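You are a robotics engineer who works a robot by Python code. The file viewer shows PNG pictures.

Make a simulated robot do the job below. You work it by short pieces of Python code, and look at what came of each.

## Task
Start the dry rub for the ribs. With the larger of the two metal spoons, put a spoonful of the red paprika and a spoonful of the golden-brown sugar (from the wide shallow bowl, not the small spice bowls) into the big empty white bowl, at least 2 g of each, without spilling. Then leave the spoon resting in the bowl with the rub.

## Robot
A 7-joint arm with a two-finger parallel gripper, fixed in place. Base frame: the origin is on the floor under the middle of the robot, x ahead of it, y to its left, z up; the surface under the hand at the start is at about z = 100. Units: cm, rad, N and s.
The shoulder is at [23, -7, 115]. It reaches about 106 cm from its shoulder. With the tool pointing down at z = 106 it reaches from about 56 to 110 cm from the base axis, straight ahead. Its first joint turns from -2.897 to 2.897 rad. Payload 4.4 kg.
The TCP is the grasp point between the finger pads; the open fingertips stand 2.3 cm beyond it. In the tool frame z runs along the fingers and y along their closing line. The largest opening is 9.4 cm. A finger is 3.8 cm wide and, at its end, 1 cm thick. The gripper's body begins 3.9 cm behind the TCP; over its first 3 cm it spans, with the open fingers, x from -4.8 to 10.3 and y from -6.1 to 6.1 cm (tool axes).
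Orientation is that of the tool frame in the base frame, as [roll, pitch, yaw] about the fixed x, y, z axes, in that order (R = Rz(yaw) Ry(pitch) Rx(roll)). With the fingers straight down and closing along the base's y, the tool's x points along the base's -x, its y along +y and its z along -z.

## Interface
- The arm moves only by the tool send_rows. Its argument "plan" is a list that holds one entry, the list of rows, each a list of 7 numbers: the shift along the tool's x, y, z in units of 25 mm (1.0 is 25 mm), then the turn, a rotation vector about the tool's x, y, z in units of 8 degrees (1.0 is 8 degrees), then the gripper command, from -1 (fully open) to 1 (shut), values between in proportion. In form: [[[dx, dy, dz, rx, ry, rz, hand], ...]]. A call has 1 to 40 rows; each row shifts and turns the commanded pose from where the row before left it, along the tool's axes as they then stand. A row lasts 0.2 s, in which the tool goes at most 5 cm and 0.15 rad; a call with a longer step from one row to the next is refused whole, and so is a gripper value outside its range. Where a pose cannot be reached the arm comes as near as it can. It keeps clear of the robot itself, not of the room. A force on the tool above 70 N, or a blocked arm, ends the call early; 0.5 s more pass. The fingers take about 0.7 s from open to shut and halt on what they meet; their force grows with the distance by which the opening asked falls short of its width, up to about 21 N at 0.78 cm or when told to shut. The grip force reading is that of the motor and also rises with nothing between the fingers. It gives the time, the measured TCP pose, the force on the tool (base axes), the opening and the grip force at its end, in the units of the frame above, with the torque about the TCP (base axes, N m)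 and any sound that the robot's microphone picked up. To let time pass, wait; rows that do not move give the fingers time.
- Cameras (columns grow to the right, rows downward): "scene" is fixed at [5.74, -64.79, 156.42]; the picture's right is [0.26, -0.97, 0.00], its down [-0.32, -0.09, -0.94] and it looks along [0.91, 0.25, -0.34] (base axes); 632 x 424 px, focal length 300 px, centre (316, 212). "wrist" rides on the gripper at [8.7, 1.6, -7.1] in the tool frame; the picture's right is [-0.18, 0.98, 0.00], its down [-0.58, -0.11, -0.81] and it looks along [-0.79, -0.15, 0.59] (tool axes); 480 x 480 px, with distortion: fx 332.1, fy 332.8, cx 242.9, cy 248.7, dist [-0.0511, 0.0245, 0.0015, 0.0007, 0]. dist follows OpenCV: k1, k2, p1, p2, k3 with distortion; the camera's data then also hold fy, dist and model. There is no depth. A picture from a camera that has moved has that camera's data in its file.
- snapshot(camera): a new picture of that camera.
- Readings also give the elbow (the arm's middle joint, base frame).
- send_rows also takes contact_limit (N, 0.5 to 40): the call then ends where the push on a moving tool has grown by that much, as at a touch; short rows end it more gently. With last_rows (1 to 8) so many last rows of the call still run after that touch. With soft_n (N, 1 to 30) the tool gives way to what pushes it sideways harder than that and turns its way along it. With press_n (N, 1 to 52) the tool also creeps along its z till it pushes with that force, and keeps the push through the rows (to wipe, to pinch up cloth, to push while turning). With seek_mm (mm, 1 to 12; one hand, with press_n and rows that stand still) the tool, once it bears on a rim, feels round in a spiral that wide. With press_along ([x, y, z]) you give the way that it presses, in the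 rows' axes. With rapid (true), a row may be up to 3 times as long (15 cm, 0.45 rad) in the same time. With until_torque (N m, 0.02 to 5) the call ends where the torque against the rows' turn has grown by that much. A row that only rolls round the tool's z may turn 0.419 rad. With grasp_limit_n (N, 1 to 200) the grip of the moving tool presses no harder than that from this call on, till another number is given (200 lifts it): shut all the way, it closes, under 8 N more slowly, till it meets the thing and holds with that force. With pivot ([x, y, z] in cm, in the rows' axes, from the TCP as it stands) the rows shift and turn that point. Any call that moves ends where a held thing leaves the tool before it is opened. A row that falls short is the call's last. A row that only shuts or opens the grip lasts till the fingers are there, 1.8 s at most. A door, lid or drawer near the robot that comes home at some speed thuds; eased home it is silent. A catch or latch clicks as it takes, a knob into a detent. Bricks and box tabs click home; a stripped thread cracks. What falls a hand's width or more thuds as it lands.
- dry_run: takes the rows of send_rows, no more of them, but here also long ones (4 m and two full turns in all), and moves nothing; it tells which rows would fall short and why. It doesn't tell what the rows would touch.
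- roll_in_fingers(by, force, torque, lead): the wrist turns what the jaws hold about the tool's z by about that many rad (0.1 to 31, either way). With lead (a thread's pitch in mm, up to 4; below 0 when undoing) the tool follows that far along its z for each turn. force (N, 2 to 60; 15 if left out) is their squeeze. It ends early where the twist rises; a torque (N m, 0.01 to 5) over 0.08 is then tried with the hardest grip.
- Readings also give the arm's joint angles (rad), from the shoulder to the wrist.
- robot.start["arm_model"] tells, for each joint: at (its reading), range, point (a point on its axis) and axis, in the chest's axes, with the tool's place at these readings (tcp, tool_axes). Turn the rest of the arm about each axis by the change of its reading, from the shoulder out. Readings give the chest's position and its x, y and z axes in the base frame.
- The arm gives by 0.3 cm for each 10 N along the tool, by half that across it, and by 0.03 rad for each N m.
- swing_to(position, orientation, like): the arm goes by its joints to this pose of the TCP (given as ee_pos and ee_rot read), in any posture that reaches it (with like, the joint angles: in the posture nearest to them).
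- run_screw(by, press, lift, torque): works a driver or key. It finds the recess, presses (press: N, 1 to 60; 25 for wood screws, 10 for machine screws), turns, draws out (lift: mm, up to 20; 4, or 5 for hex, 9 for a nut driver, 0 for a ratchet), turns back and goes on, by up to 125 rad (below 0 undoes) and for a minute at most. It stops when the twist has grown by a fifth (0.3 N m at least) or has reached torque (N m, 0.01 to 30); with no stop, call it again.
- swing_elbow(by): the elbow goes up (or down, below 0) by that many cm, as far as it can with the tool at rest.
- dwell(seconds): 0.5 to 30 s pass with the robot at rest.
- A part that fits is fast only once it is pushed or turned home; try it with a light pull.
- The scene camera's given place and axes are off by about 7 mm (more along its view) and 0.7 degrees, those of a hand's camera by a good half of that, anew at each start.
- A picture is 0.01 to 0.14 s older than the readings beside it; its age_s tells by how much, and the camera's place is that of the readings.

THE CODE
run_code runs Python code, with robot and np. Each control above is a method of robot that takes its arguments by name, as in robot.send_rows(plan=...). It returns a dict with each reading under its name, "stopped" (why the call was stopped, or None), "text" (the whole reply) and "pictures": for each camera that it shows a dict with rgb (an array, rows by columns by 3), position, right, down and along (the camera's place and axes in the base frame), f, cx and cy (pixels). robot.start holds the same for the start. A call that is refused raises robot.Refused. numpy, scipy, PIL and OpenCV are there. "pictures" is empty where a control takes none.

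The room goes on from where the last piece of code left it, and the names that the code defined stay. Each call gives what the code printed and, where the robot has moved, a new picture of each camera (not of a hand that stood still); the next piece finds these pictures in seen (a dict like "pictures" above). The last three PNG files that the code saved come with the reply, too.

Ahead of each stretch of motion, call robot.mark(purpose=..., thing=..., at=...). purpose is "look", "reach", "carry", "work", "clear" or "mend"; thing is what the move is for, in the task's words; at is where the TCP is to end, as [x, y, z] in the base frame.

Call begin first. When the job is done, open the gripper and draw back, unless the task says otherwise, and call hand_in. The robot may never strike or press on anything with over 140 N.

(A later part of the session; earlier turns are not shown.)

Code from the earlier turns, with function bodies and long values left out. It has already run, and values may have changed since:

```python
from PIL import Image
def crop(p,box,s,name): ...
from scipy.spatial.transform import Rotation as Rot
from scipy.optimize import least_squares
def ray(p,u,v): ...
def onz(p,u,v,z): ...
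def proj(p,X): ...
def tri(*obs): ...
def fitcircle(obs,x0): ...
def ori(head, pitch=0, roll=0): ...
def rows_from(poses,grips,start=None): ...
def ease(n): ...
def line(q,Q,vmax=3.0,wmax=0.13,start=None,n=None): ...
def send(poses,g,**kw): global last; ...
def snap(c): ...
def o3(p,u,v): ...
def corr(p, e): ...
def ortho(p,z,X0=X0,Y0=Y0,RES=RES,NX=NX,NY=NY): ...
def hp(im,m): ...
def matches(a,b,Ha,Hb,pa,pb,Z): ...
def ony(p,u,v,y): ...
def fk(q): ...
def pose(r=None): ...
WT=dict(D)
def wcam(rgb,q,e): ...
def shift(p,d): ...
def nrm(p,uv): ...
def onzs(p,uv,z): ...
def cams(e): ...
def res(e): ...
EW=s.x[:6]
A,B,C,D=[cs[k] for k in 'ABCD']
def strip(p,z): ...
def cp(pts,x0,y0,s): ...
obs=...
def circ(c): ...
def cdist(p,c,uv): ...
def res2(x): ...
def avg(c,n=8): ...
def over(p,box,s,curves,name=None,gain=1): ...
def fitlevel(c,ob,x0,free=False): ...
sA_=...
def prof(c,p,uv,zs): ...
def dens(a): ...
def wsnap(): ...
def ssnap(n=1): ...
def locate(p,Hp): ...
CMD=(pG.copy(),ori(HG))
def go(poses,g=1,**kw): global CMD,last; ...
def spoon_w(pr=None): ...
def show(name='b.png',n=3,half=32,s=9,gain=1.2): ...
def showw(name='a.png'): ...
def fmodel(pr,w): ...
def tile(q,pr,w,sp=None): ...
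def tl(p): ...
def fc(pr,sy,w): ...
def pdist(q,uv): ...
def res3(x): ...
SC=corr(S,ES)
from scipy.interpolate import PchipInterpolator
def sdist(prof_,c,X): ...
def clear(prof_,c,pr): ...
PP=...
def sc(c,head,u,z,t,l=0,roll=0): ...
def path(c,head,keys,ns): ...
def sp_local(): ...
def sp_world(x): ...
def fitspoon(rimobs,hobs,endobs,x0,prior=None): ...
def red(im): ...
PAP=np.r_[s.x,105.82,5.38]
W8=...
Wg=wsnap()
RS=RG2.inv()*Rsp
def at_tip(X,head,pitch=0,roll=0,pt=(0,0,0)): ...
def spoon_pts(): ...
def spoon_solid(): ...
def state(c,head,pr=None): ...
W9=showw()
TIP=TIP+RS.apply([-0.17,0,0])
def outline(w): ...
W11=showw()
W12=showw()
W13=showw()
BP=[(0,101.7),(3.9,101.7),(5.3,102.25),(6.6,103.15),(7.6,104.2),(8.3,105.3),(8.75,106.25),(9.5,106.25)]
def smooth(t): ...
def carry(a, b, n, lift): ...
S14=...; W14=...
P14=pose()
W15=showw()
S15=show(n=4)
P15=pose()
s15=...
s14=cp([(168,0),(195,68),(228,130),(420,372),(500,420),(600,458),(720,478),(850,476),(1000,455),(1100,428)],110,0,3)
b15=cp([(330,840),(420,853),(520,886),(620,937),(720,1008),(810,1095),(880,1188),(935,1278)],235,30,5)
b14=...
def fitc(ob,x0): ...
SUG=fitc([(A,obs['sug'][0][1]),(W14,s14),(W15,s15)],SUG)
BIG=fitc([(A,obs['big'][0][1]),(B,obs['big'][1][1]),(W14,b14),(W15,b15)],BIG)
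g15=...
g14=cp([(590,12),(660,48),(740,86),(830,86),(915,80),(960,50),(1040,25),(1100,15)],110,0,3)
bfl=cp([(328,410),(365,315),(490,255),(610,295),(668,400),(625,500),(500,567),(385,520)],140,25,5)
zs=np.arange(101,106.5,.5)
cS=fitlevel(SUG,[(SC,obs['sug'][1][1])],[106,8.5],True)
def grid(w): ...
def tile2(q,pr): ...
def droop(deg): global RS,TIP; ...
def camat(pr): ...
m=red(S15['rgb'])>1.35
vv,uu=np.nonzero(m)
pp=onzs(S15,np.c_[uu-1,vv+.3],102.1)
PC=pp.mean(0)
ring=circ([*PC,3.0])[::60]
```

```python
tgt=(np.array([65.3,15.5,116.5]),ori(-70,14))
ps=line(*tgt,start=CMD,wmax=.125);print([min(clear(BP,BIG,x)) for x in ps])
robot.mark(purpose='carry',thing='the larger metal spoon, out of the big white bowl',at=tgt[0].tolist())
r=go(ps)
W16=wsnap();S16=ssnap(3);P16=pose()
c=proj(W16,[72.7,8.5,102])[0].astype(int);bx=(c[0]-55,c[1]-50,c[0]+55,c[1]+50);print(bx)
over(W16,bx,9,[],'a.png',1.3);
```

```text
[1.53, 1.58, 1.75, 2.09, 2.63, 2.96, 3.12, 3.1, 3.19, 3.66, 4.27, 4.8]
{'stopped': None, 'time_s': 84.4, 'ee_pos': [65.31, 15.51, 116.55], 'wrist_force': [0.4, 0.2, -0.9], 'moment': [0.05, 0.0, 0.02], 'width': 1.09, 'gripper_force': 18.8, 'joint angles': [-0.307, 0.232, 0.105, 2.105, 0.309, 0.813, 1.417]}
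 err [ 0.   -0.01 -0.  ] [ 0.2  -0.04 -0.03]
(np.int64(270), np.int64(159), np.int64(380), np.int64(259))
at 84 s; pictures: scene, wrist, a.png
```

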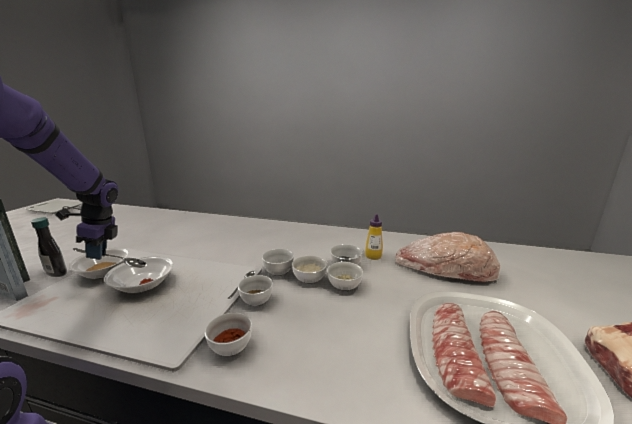

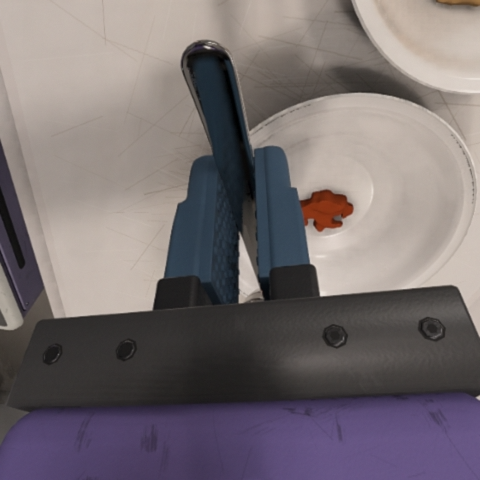

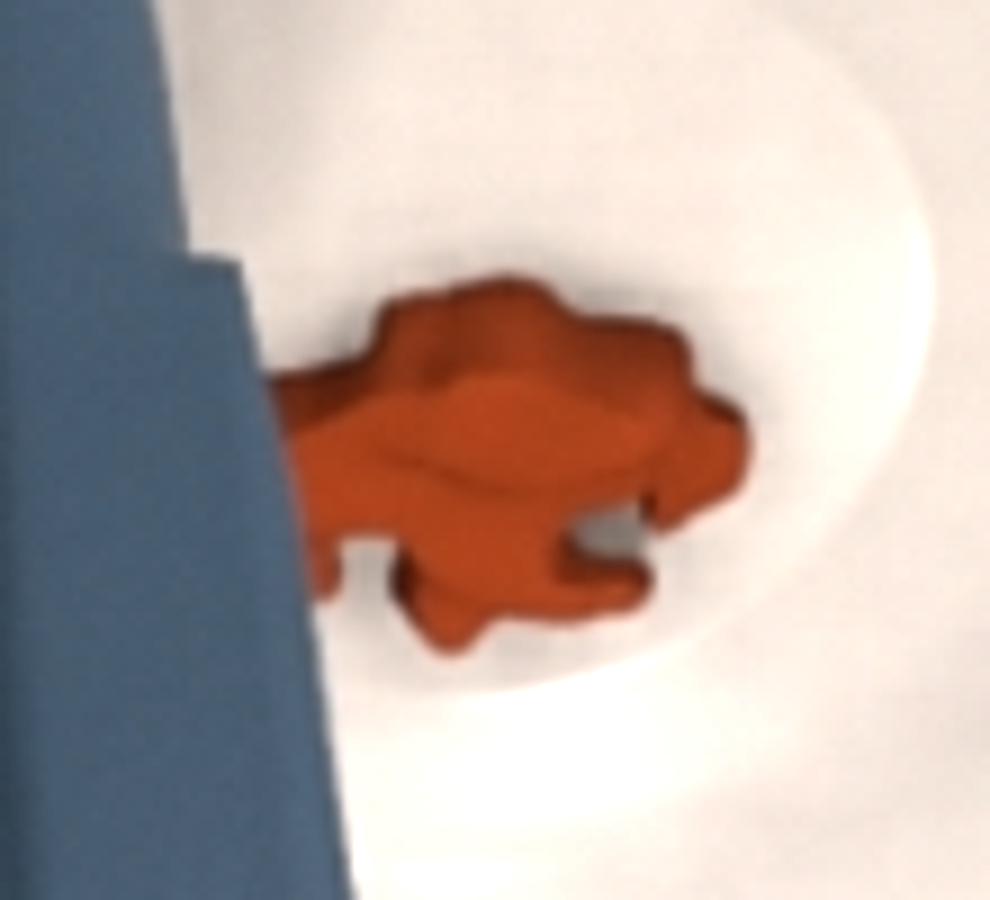

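```python
sb=fitc([(B,cp([(451,800),(470,768),(530,752),(600,770),(641,815),(620,848),(550,860),(480,842)],0,0,3)),(SC,cp([(440,285),(465,247),(535,224),(595,235),(616,268),(590,300),(525,322),(465,315)],150,230,5))],[72,-28,105.5,5])
over(S16,(200,305,260,360),16,[np.linspace([*PAP[:2],102],[PAP[0]+4*np.cos(np.radians(h)),PAP[1]+4*np.sin(np.radians(h)),102],12) for h in (-97,-135,-60)],'a.png',1.6)
HP=-132
ent=[(-0.6,108.5,48),(-1.3,104.6,61),(-1.45,102.9,64)]
a=np.r_[CMD[0]+CMD[1].apply(TIP),-70,21.5];pb=sc(PAP,HP,*ent[0]);b=np.r_[pb[0]+pb[1].apply(TIP),HP,48]
def tipkey(c,h,k):
    pr=sc(c,h,*k);return np.r_[pr[0]+pr[1].apply(TIP),h,k[2]]
def tpath(keys,ns):
    t=np.r_[0,np.cumsum(ns)];f=PchipInterpolator(t,np.array(keys,float))
    return [at_tip(k[:3],k[3],k[4]) for k in f(np.arange(1,t[-1]+1))]
ps=tpath([a,a+(b-a)*.07+[0,0,.6,0,0],a+(b-a)*.55+[0,0,1.5,0,0],b,tipkey(PAP,HP,ent[1]),tipkey(PAP,HP,ent[2])],[2,7,9,4,4])
print([min(clear(BP,BIG,x)+clear(PP,PAP,x)) for x in ps])
sk=[ent[2],(-1.4,101.8,64),(-1.0,101.05,61),(0.1,100.93,54),(1.3,100.95,46),(2.2,101.05,38.5),(2.9,101.42,33),(3.47,102.12,27.3),(3.9,103.0,21.3),(4.2,104.3,13),(4.1,105.9,4),(3.7,107.8,-3),(3.0,110.0,-8)]
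sn=[4,5,4,4,4,4,4,3,4,4,4,4]
pk,_=path(PAP,HP,sk,sn);print([min(clear(PP,PAP,x)) for x in pk]);print(min(min(clear(PP,sb,x)) for x in pk+ps))
print(robot.dry_run(plan=[rows_from(ps[1::2]+pk[1::2],1,start=CMD)])['text'])
```

```text
[ 75.77 -28.67 105.62   5.14] 0.079
[4.69, 4.6, 4.6, 5.01, 6.09, 7.72, 9.72, 10.93, 12.18, 10.25, 8.22, 6.32, 4.85, 4.11, 3.93, 4.04, 4.14, 3.98, 3.43, 2.62, 1.82, 1.35, 1.08, 0.88, 0.77, 0.72]
[0.62, 0.57, 0.53, 0.51, 0.5, 0.49, 0.49, 0.51, 0.54, 0.5, 0.46, 0.43, 0.41, 0.41, 0.41, 0.41, 0.41, 0.41, 0.42, 0.44, 0.46, 0.49, 0.46, 0.43, 0.39, 0.35, 0.35, 0.34, 0.33, 0.33, 0.33, 0.36, 0.38, 0.4, 0.44, 0.5, 0.52, 0.53, 0.56, 0.64, 0.77, 0.95, 1.16, 1.43, 1.74, 2.09, 2.49, 2.93]
5.82
every row is in reach
at 84 s; pictures: scene, wrist, a.png
```

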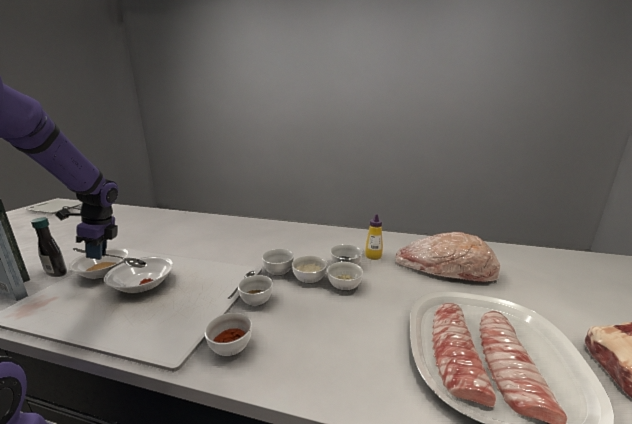

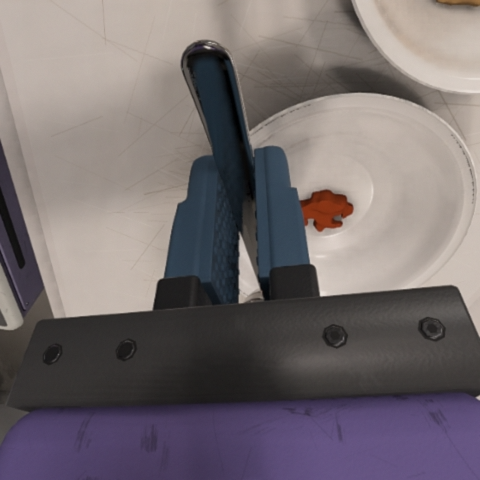

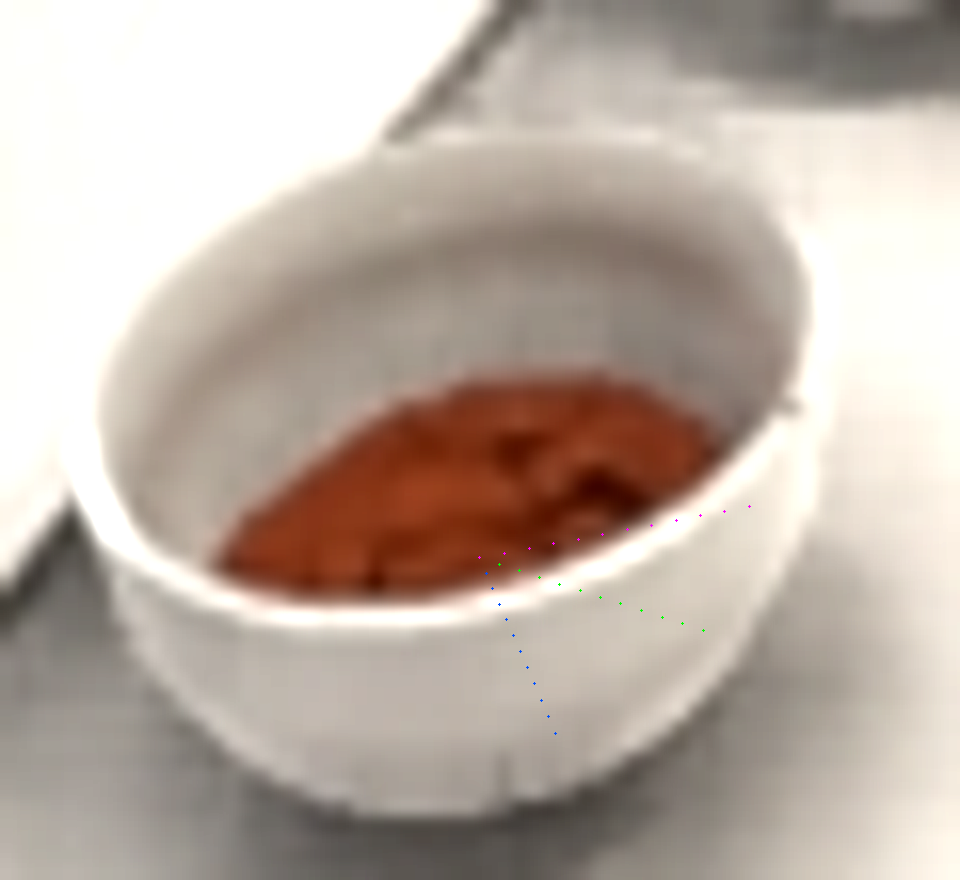

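```python
robot.mark(purpose='carry',thing='the larger metal spoon, to the red paprika',at=ps[-1][0].round(1).tolist())
r=go(ps);print(state(PAP,HP))
def gripview(ws,name='a.png'):
    Image.fromarray(np.vstack([np.hstack([grid(w) for w in ws]),np.hstack([over(w,(228,262,278,312),7,[],gain=1.3) for w in ws])])).save(name)
W17=wsnap();gripview([Wg,W15,W17]);S17=show(n=2)
```

```text
{'stopped': None, 'time_s': 90.0, 'ee_pos': [61.95, -25.21, 115.84], 'wrist_force': [-0.1, -0.1, -2.1], 'moment': [0.04, -0.02, 0.03], 'width': 1.09, 'gripper_force': 19.1, 'joint angles': [0.478, 0.272, -0.342, 2.337, 1.237, 1.187, 0.585]}
 err [0.05 0.07 0.02] [-0.27  0.    0.08]
[ -1.48 102.94  63.8    0.04]
at 90 s; pictures: scene, wrist, a.png, b.png
```

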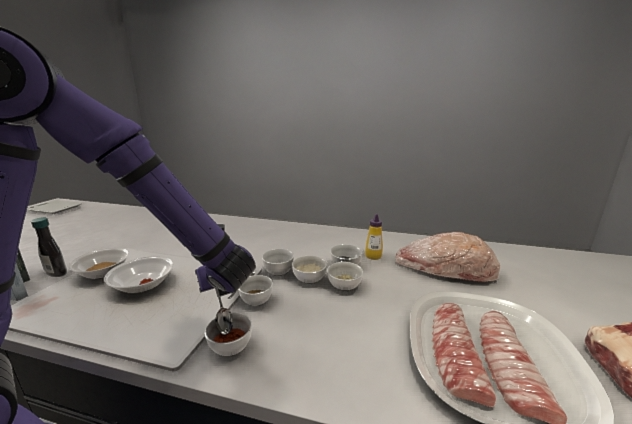

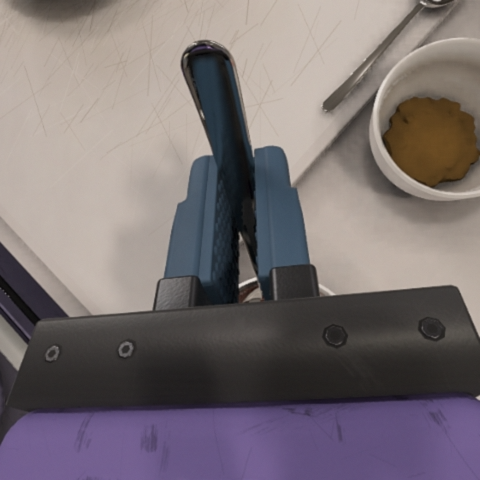

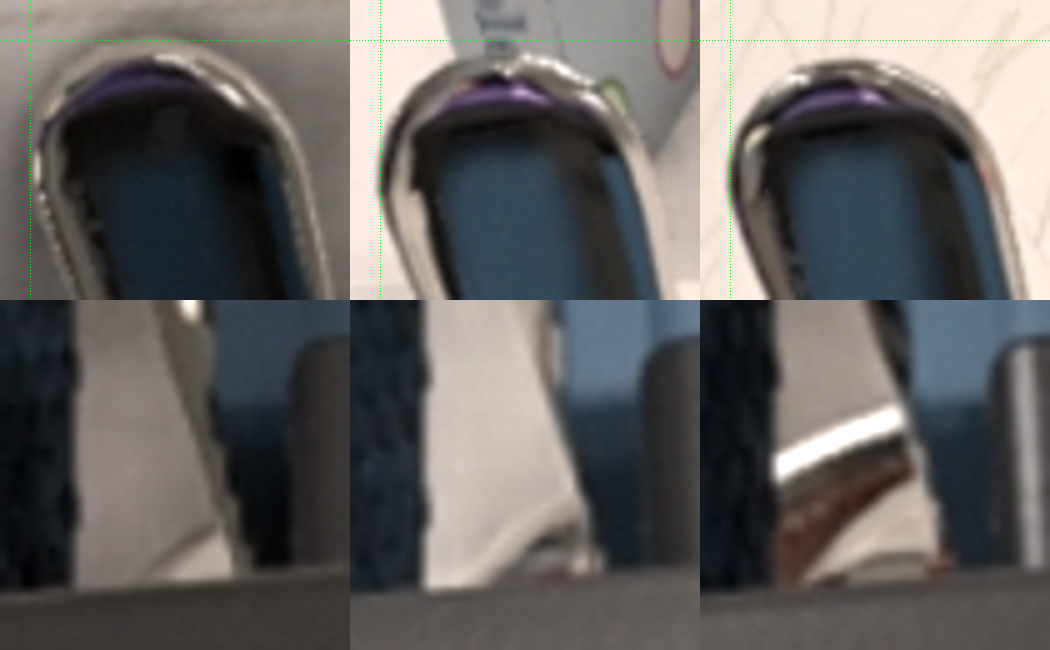

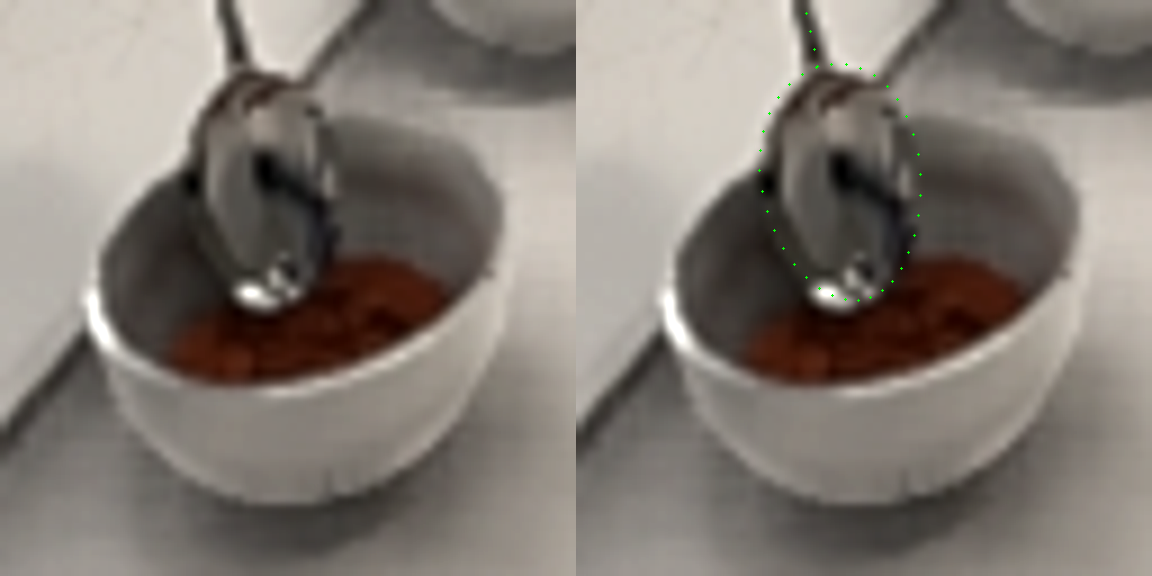

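```python
droop(1.0)
sk[0]=tuple(state(PAP,HP,CMD)[:3]);print(sk[0])
pk,_=path(PAP,HP,sk,sn)
robot.mark(purpose='work',thing='scoop the red paprika',at=pk[-1][0].round(1).tolist())
r=go(pk[:17],contact_limit=2);print(state(PAP,HP))
W18=wsnap();gripview([Wg,W17,W18]);S18=show(n=1)
```

```text
[-13.86848258  -0.03072882   2.7781974 ]
(np.float64(-1.69), np.float64(102.77), np.float64(65.0))
{'stopped': None, 'time_s': 93.8, 'ee_pos': [62.6, -24.3, 111.36], 'wrist_force': [0.6, -0.6, 0.2], 'moment': [0.0, 0.02, -0.02], 'width': 1.09, 'gripper_force': 19.2, 'joint angles': [0.349, 0.278, -0.353, 2.339, 1.089, 0.874, 0.738]}
 err [-0.02  0.05 -0.19] [-0.23 -0.13  0.16]
[  1.29 100.77  45.91   0.03]
at 95 s; pictures: scene, wrist, a.png, b.png
```

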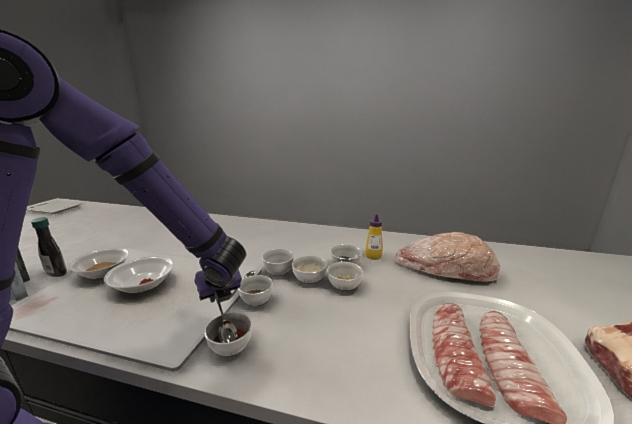

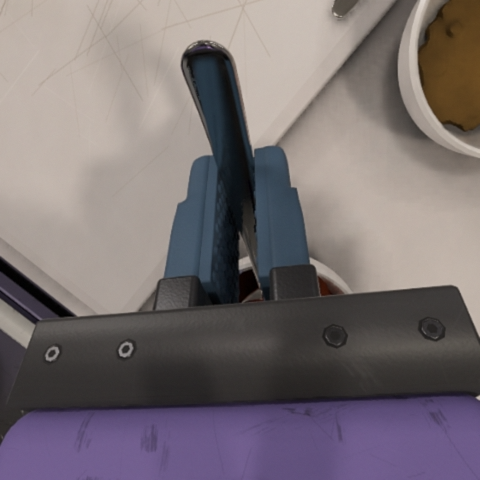

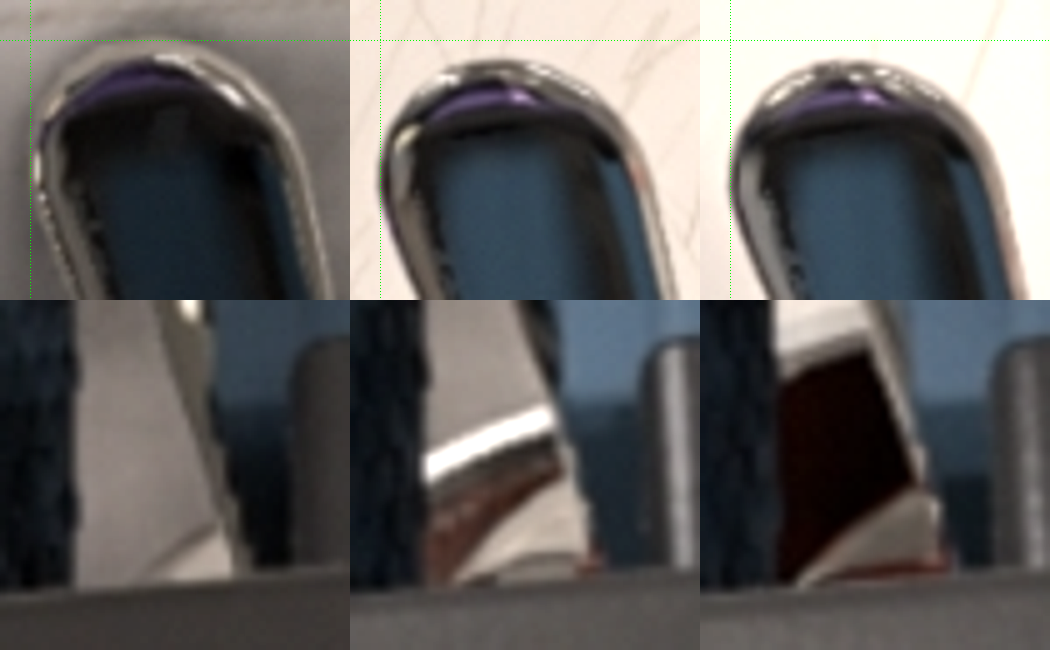

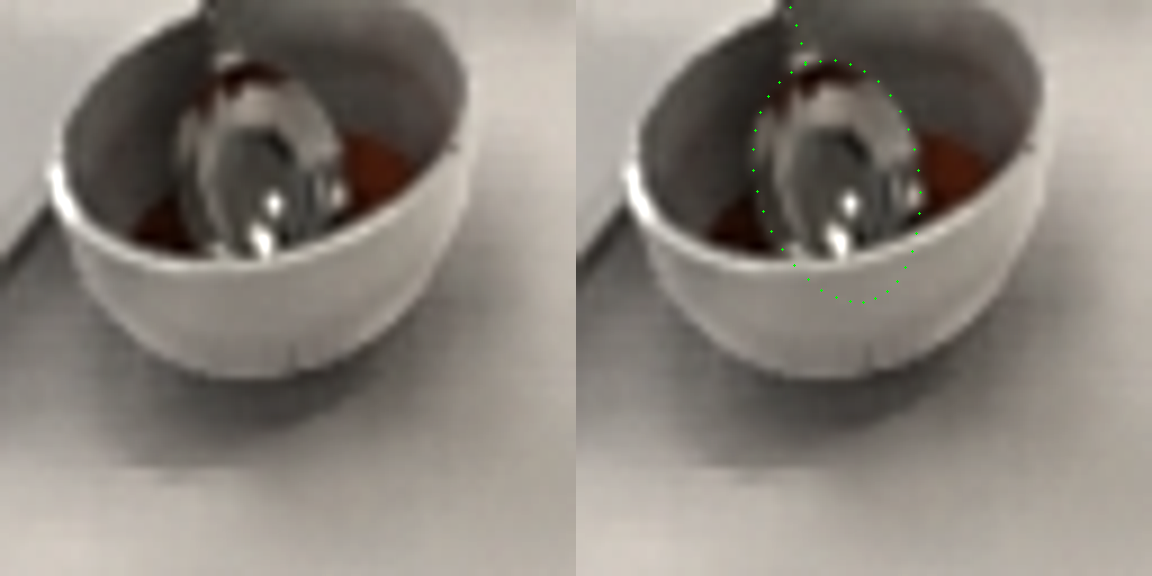

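```python
r=go(pk[17:],contact_limit=3);print(state(PAP,HP))
W19=wsnap();gripview([Wg,W18,W19]);S19=show(n=2);over(S19,(190,285,265,360),14,[circ(PAP)[::10]],'c.png',1.35);
```

```text
{'stopped': None, 'time_s': 104.1, 'ee_pos': [64.65, -21.99, 108.72], 'wrist_force': [0.7, -0.7, -0.6], 'moment': [0.07, -0.01, -0.03], 'width': 1.09, 'gripper_force': 18.7, 'joint angles': [-0.422, 0.45, -0.794, 2.203, 0.07, 0.73, 1.908]}
 err [-0.07  0.15 -0.01] [-0.19  0.12  0.22]
[  2.93 110.05  -8.23  -0.1 ]
at 105 s; pictures: scene, wrist, a.png, b.png, c.png
```

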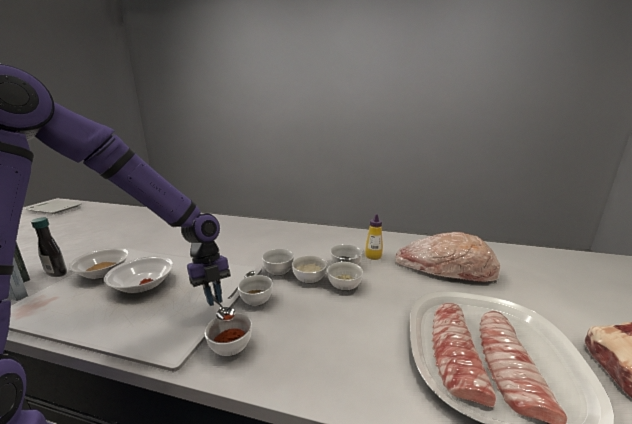

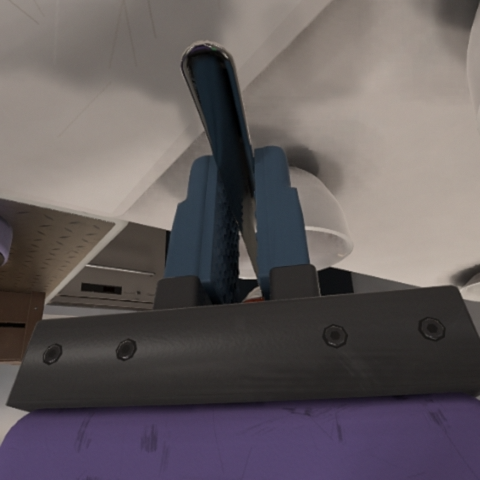

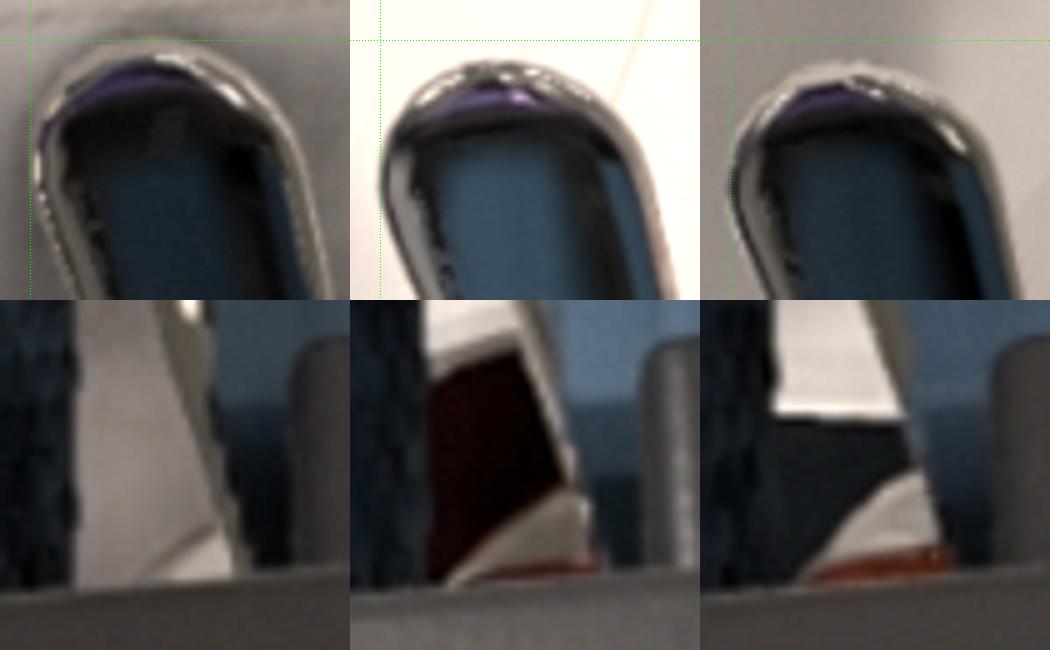

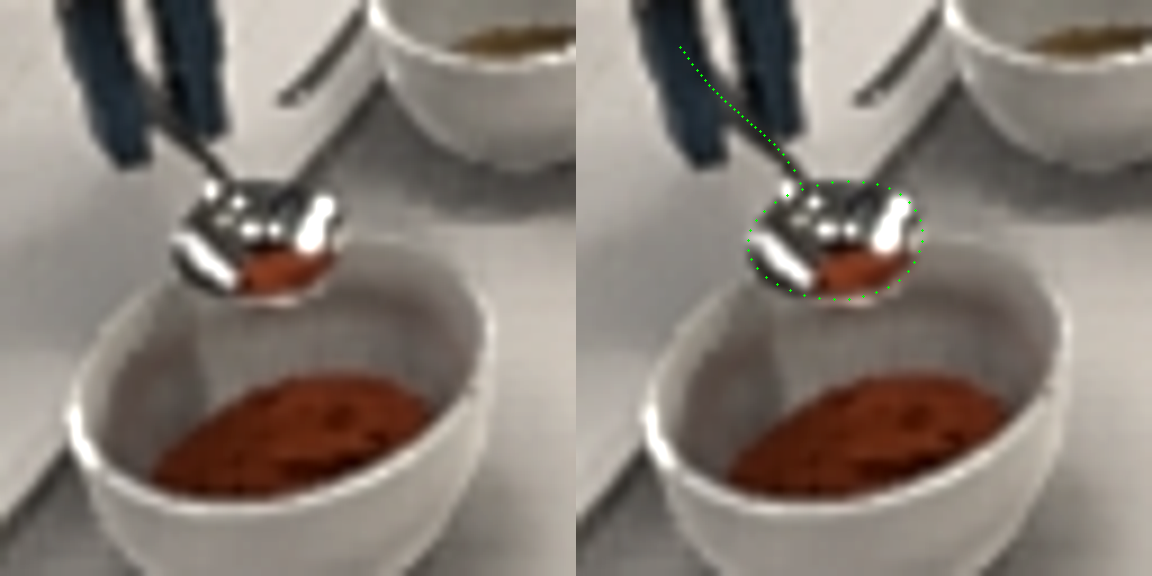

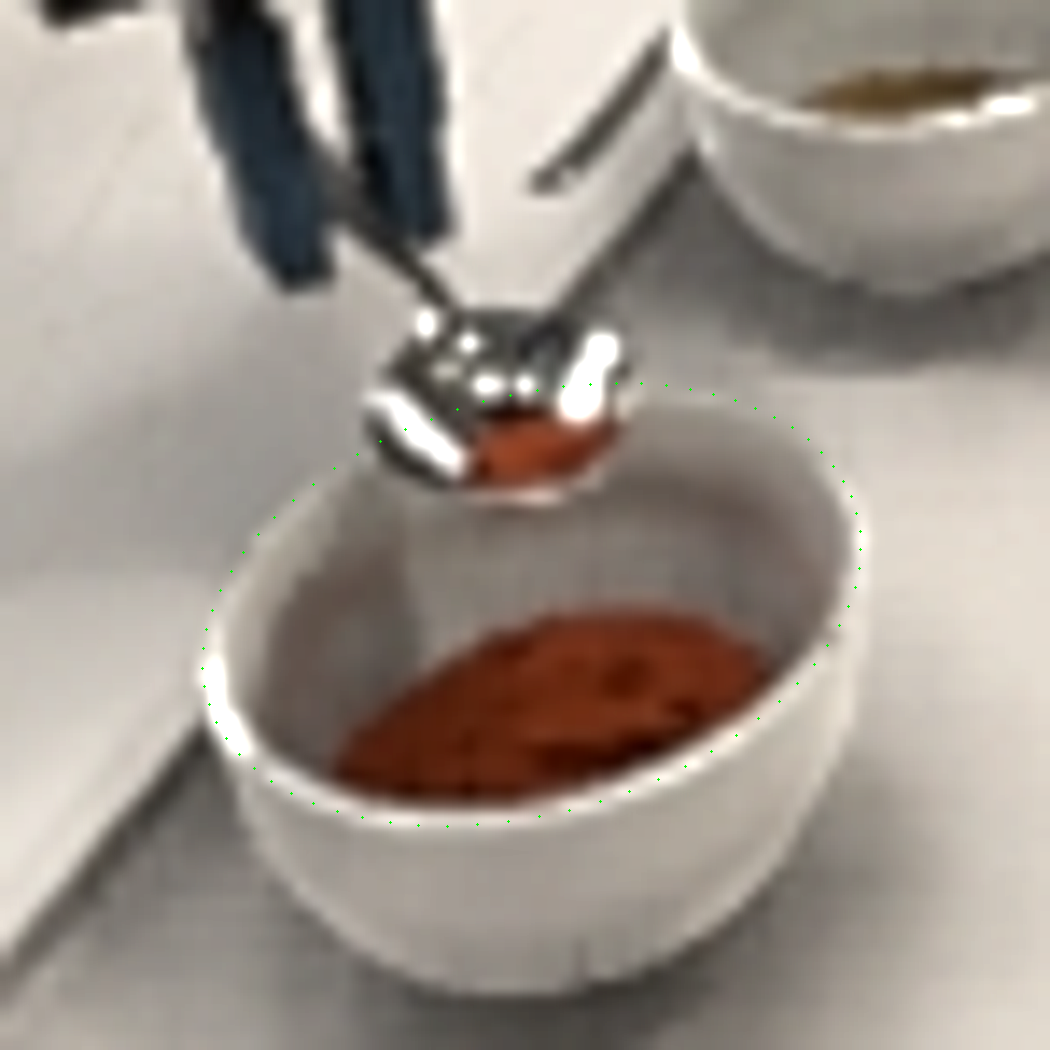

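```python
droop(0.3)
gx=np.arange(-6,6.01,.15);GX,GY=np.meshgrid(gx,gx,indexing='ij');GR=np.hypot(GX,GY)
aa,bb=np.meshgrid(np.arange(-1,1.001,.025),np.arange(-1,1.001,.04));mk=aa**2+bb**2<=1
SD_=np.c_[3.2+3.2*aa[mk],2.08*bb[mk]*(1+.1*aa[mk]),1.3*np.clip(1-aa[mk]**2-bb[mk]**2,0,1)**.75]
def carve(Hf,c,poses):
    Hf=Hf.copy()
    for p,R in poses:
        X=p+R.apply(RS.apply(SD_)+TIP);ij=np.round((X[:,:2]-c[:2]+6)/.15).astype(int);ok=((ij>=0)&(ij<len(gx))).all(1)
        np.minimum.at(Hf,(ij[ok,0],ij[ok,1]),X[ok,2])
    return Hf
FL=np.interp(GR,*np.array(PP).T);vol=lambda Hf,FL=FL:round(float(np.clip(Hf-FL,0,None).sum()*.0225),1)
H0=np.full(GR.shape,102.05)
k_1=[(-1.4,102.9,63),(-1.35,101.8,63),(-0.95,101.02,60),(0.1,100.9,54),(1.3,100.91,46),(2.2,101.05,38.5),(2.9,101.42,33),(3.45,102.15,27.3),(3.85,103.0,21.3)]
H1=carve(H0,PAP,path(PAP,-97,k_1,[6]*8)[0]);H2=carve(H1,PAP,path(PAP,-132,[(u,z-.12,t) for u,z,t in k_1],[6]*8)[0])
print(vol(H0),vol(H1),vol(H2))
SB,SH=spoon_solid()
def clr(prof_,c,pr):
    p,R=pr;return sdist(prof_,c,p+R.apply(SB)).min(),sdist(prof_,c,p+R.apply(SH)).min()
def lowest(prof_,c,head,u,t,l,roll,cb=.3,ch=.45):
    lo,hi=100.,110.
    for _ in range(10):
        z=(lo+hi)/2;b,h=clr(prof_,c,sc(c,head,u,z,t,l,roll))
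        if b>=cb and h>=ch: hi=z
        else: lo=z
    return hi
def stroke(head,l0,l1,roll):
    ks=[]
    for f,rr,t in [(0,None,58),(.25,None,53),(.5,None,46),(.72,None,39),(.88,None,34),(1,None,29)]:
        ue=np.sqrt(3.5**2-l1**2);u=-1.1+(ue+1.1)*f;l=l0+(l1-l0)*f
        ks.append((u,lowest(PP,PAP,head,u,t,l,roll),t,l,roll))
    ks.append((np.sqrt(3.9**2-l1**2),ks[-1][1]+.9,22,l1,roll));return ks
for head,l0,l1,roll in [(-75,0,0,0),(-75,1,1,0),(-75,1.3,1.7,0),(-75,1.7,1.9,10),(-85,1.4,1.8,0),(-85,1.8,2.1,12),(-97,1.8,2.2,12),(-110,1.8,2.3,12),(-132,-1.8,-2.2,-12),(-150,-1.7,-1.9,-10),(-170,-1.3,-1.5,-5),(-180,-1,-1,0),(65,0,0,0)]:
    ks=stroke(head,l0,l1,roll);print(head,l0,l1,roll,round(vol(H2)-vol(carve(H2,PAP,path(PAP,head,ks,[5]*6)[0])),1),[round(k[1],2) for k in ks])
```

```text
[-13.86079118  -0.03072882   2.85969383]
51.2 38.8 34.0
-75 0 0 0 2.2 [101.48, 100.82, 100.84, 100.89, 101.35, 102.11, 103.01]
-75 1 1 0 4.3 [102.5, 100.82, 100.84, 100.91, 101.48, 102.2, 103.1]
-75 1.3 1.7 0 4.8 [102.98, 100.89, 100.84, 101.11, 101.73, 102.42, 103.32]
-75 1.7 1.9 10 4.3 [103.34, 101.52, 100.84, 101.26, 101.84, 102.48, 103.38]
-85 1.4 1.8 0 4.5 [103.12, 101.3, 100.84, 101.19, 101.81, 102.47, 103.37]
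-85 1.8 2.1 12 3.4 [103.47, 101.97, 101.02, 101.4, 101.97, 102.58, 103.48]
-97 1.8 2.2 12 2.6 [103.47, 102.14, 101.21, 101.47, 102.05, 102.64, 103.54]
-110 1.8 2.3 12 1.4 [103.47, 102.3, 101.54, 101.58, 102.14, 102.73, 103.63]
-132 -1.8 -2.2 -12 2.7 [103.47, 102.14, 101.21, 101.47, 102.05, 102.64, 103.54]
-150 -1.7 -1.9 -10 4.7 [103.34, 101.52, 100.84, 101.26, 101.84, 102.48, 103.38]
-170 -1.3 -1.5 -5 5.0 [102.85, 100.82, 100.84, 101.02, 101.63, 102.34, 103.24]
-180 -1 -1 0 4.3 [102.5, 100.82, 100.84, 100.91, 101.48, 102.2, 103.1]
65 0 0 0 1.8 [101.48, 100.82, 100.84, 100.89, 101.35, 102.11, 103.01]
at 105 s; pictures: none, as the robot has not moved
```

```python
H3=-77
a=tipkey(PAP,HP,(3.0,109.92,-7.7))
e0=(-0.2,102.6,49,0.9)
pa=tpath([a,tipkey(PAP,-112,(1.6,107.6,14,0.1)),tipkey(PAP,-88,(0.2,104.3,38,0.6)),tipkey(PAP,H3,e0)],[6,6,4])
sk=[e0,(0.0,101.02,51,1.1),(1.05,100.98,45.5,1.35),(2.0,101.15,39,1.5),(2.68,101.7,33.5,1.6),(3.15,102.38,28,1.62),(3.6,103.3,21.5,1.6),(3.95,104.5,13.5,1.35),(4.0,106.2,6,1.0),(3.9,108.5,2,0.6),(3.7,111,0,0.5)]
pk,_=path(PAP,H3,sk,[7,4,4,4,4,3,4,4,4,4])
print([min(clear(PP,PAP,x)) for x in pa]);print([clear(PP,PAP,x)[:2] for x in pk])
print(np.abs(np.array(rows_from(pa+pk,1,start=CMD))).max(0))
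print(robot.dry_run(plan=[rows_from(pa[1::2]+pk[1::2],1,start=CMD)])['text'])
```

```text
[3.19, 3.22, 3.07, 2.88, 2.7, 2.49, 2.25, 1.97, 1.67, 1.37, 1.1, 0.89, 0.75, 0.65, 0.57, 0.53]
[[0.5, 1.23], [0.48, 1.03], [0.45, 0.89], [0.43, 0.82], [0.42, 0.8], [0.42, 0.8], [0.43, 0.82], [0.48, 0.87], [0.46, 0.93], [0.45, 0.94], [0.44, 0.92], [0.44, 0.89], [0.47, 0.85], [0.4, 0.78], [0.34, 0.72], [0.29, 0.68], [0.26, 0.68], [0.25, 0.7], [0.24, 0.7], [0.24, 0.7], [0.25, 0.69], [0.26, 0.69], [0.26, 0.69], [0.28, 0.7], [0.31, 0.71], [0.32, 0.72], [0.34, 0.72], [0.38, 0.71], [0.43, 0.72], [0.49, 0.75], [0.58, 0.81], [0.67, 0.91], [0.78, 1.05], [0.9, 1.28], [1.2, 1.6], [1.64, 1.99], [2.12, 2.44], [2.63, 2.92], [3.15, 3.42], [3.7, 3.94], [4.26, 4.5], [4.85, 5.09]]
[0.11397713 0.31696008 0.23630471 0.20244959 0.53174616 0.51802115
 1.        ]
every row is in reach
at 105 s; pictures: scene, wrist
```

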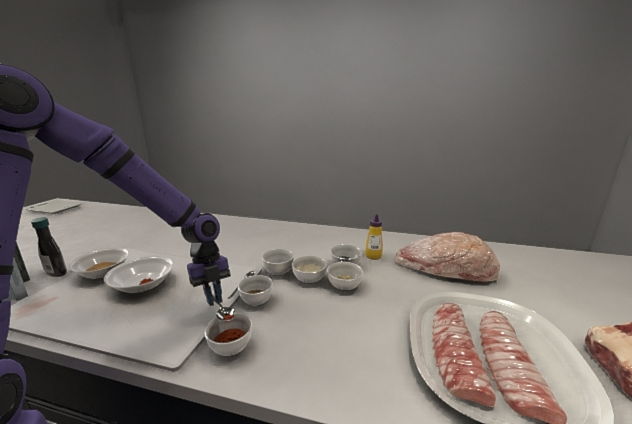

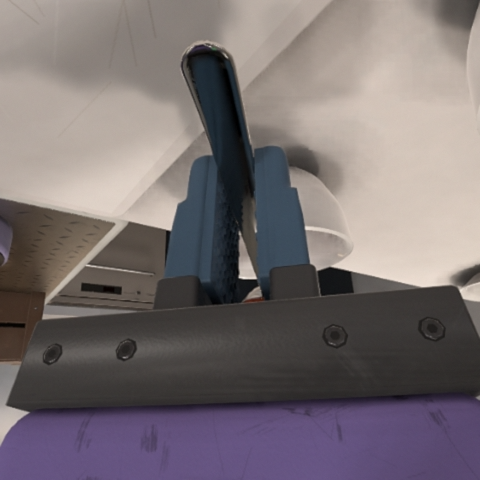

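```python
robot.mark(purpose='work',thing='fill the spoon with the red paprika',at=pk[-1][0].round(1).tolist())
r=go(pa);print(state(PAP,H3))
if not r['stopped']: r=go(pk[:15],contact_limit=2);print(state(PAP,H3))
W20=wsnap();gripview([Wg,W19,W20]);S20=show(n=1)
```

```text
{'stopped': None, 'time_s': 108.2, 'ee_pos': [56.15, -21.4, 113.61], 'wrist_force': [0.4, 0.4, -0.5], 'moment': [0.01, 0.02, 0.0], 'width': 1.09, 'gripper_force': 18.8, 'joint angles': [0.201, 0.304, -0.478, 2.257, 0.557, 1.283, 0.291]}
 err [-0.   -0.02 -0.14] [ 0.04 -0.06  0.14]
[ -0.19 102.46  49.03   0.93]
{'stopped': None, 'time_s': 111.8, 'ee_pos': [56.8, -21.75, 110.58], 'wrist_force': [0.2, 0.3, -0.5], 'moment': [0.02, -0.03, -0.03], 'width': 1.09, 'gripper_force': 18.7, 'joint angles': [0.15, 0.312, -0.482, 2.295, 0.541, 1.073, 0.316]}
 err [ 0.04  0.07 -0.07] [0.01 0.12 0.08]
[  1.93 101.07  39.04   1.55]
at 113 s; pictures: scene, wrist, a.png, b.png
```

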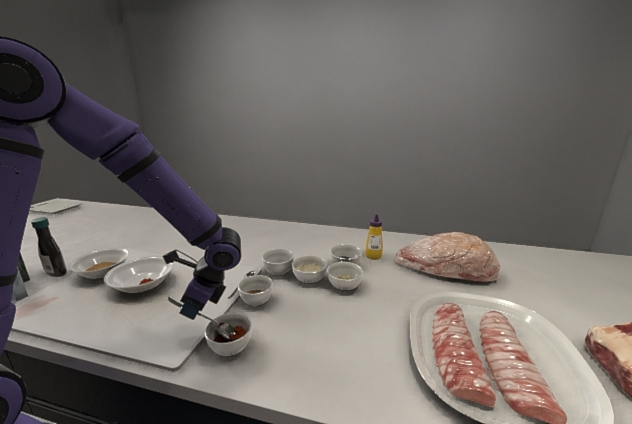

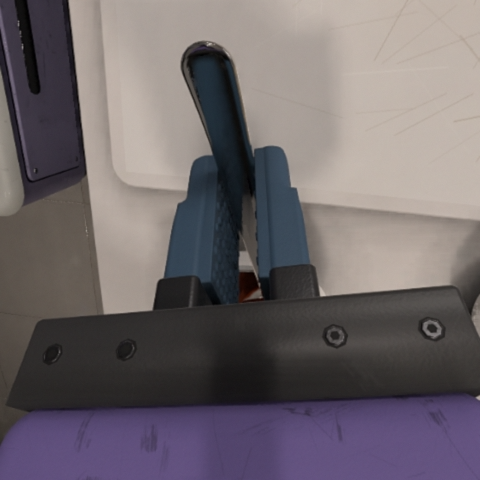

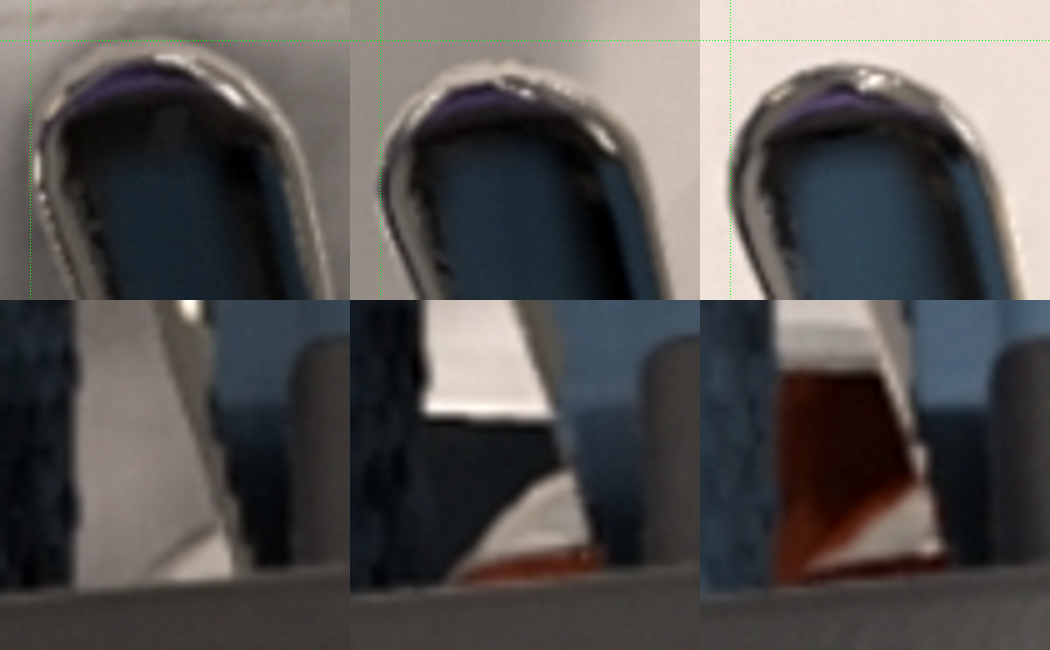

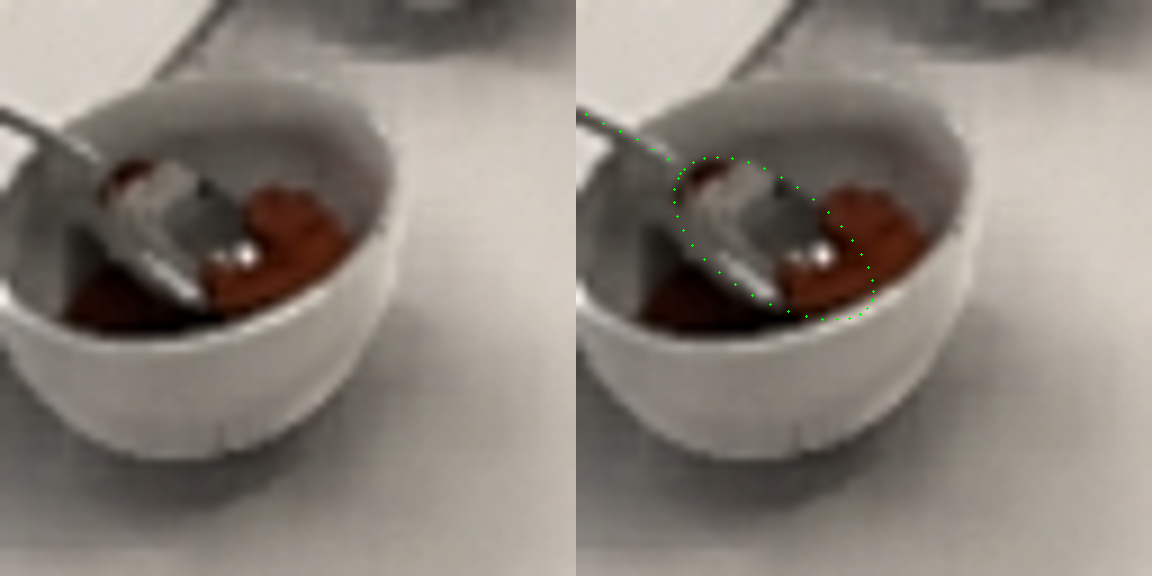

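```python
r=go(pk[15:],contact_limit=3);print(state(PAP,H3))
W21=wsnap();gripview([Wg,W20,W21]);S21=show(n=2);over(S21,(190,285,265,360),14,[circ(PAP)[::10]],'c.png',1.35);
```

```text
{'stopped': None, 'time_s': 121.4, 'ee_pos': [55.38, -20.06, 111.75], 'wrist_force': [1.4, -0.6, -0.6], 'moment': [0.02, 0.03, 0.07], 'width': 1.1, 'gripper_force': 19.0, 'joint angles': [-0.356, 0.072, -0.693, 2.496, -0.168, 0.515, 1.152]}
 err [-0.05  0.04 -0.07] [ 0.13 -0.1   0.13]
[  3.65 110.91   0.1    0.49]
at 121 s; pictures: scene, wrist, a.png, b.png, c.png
```

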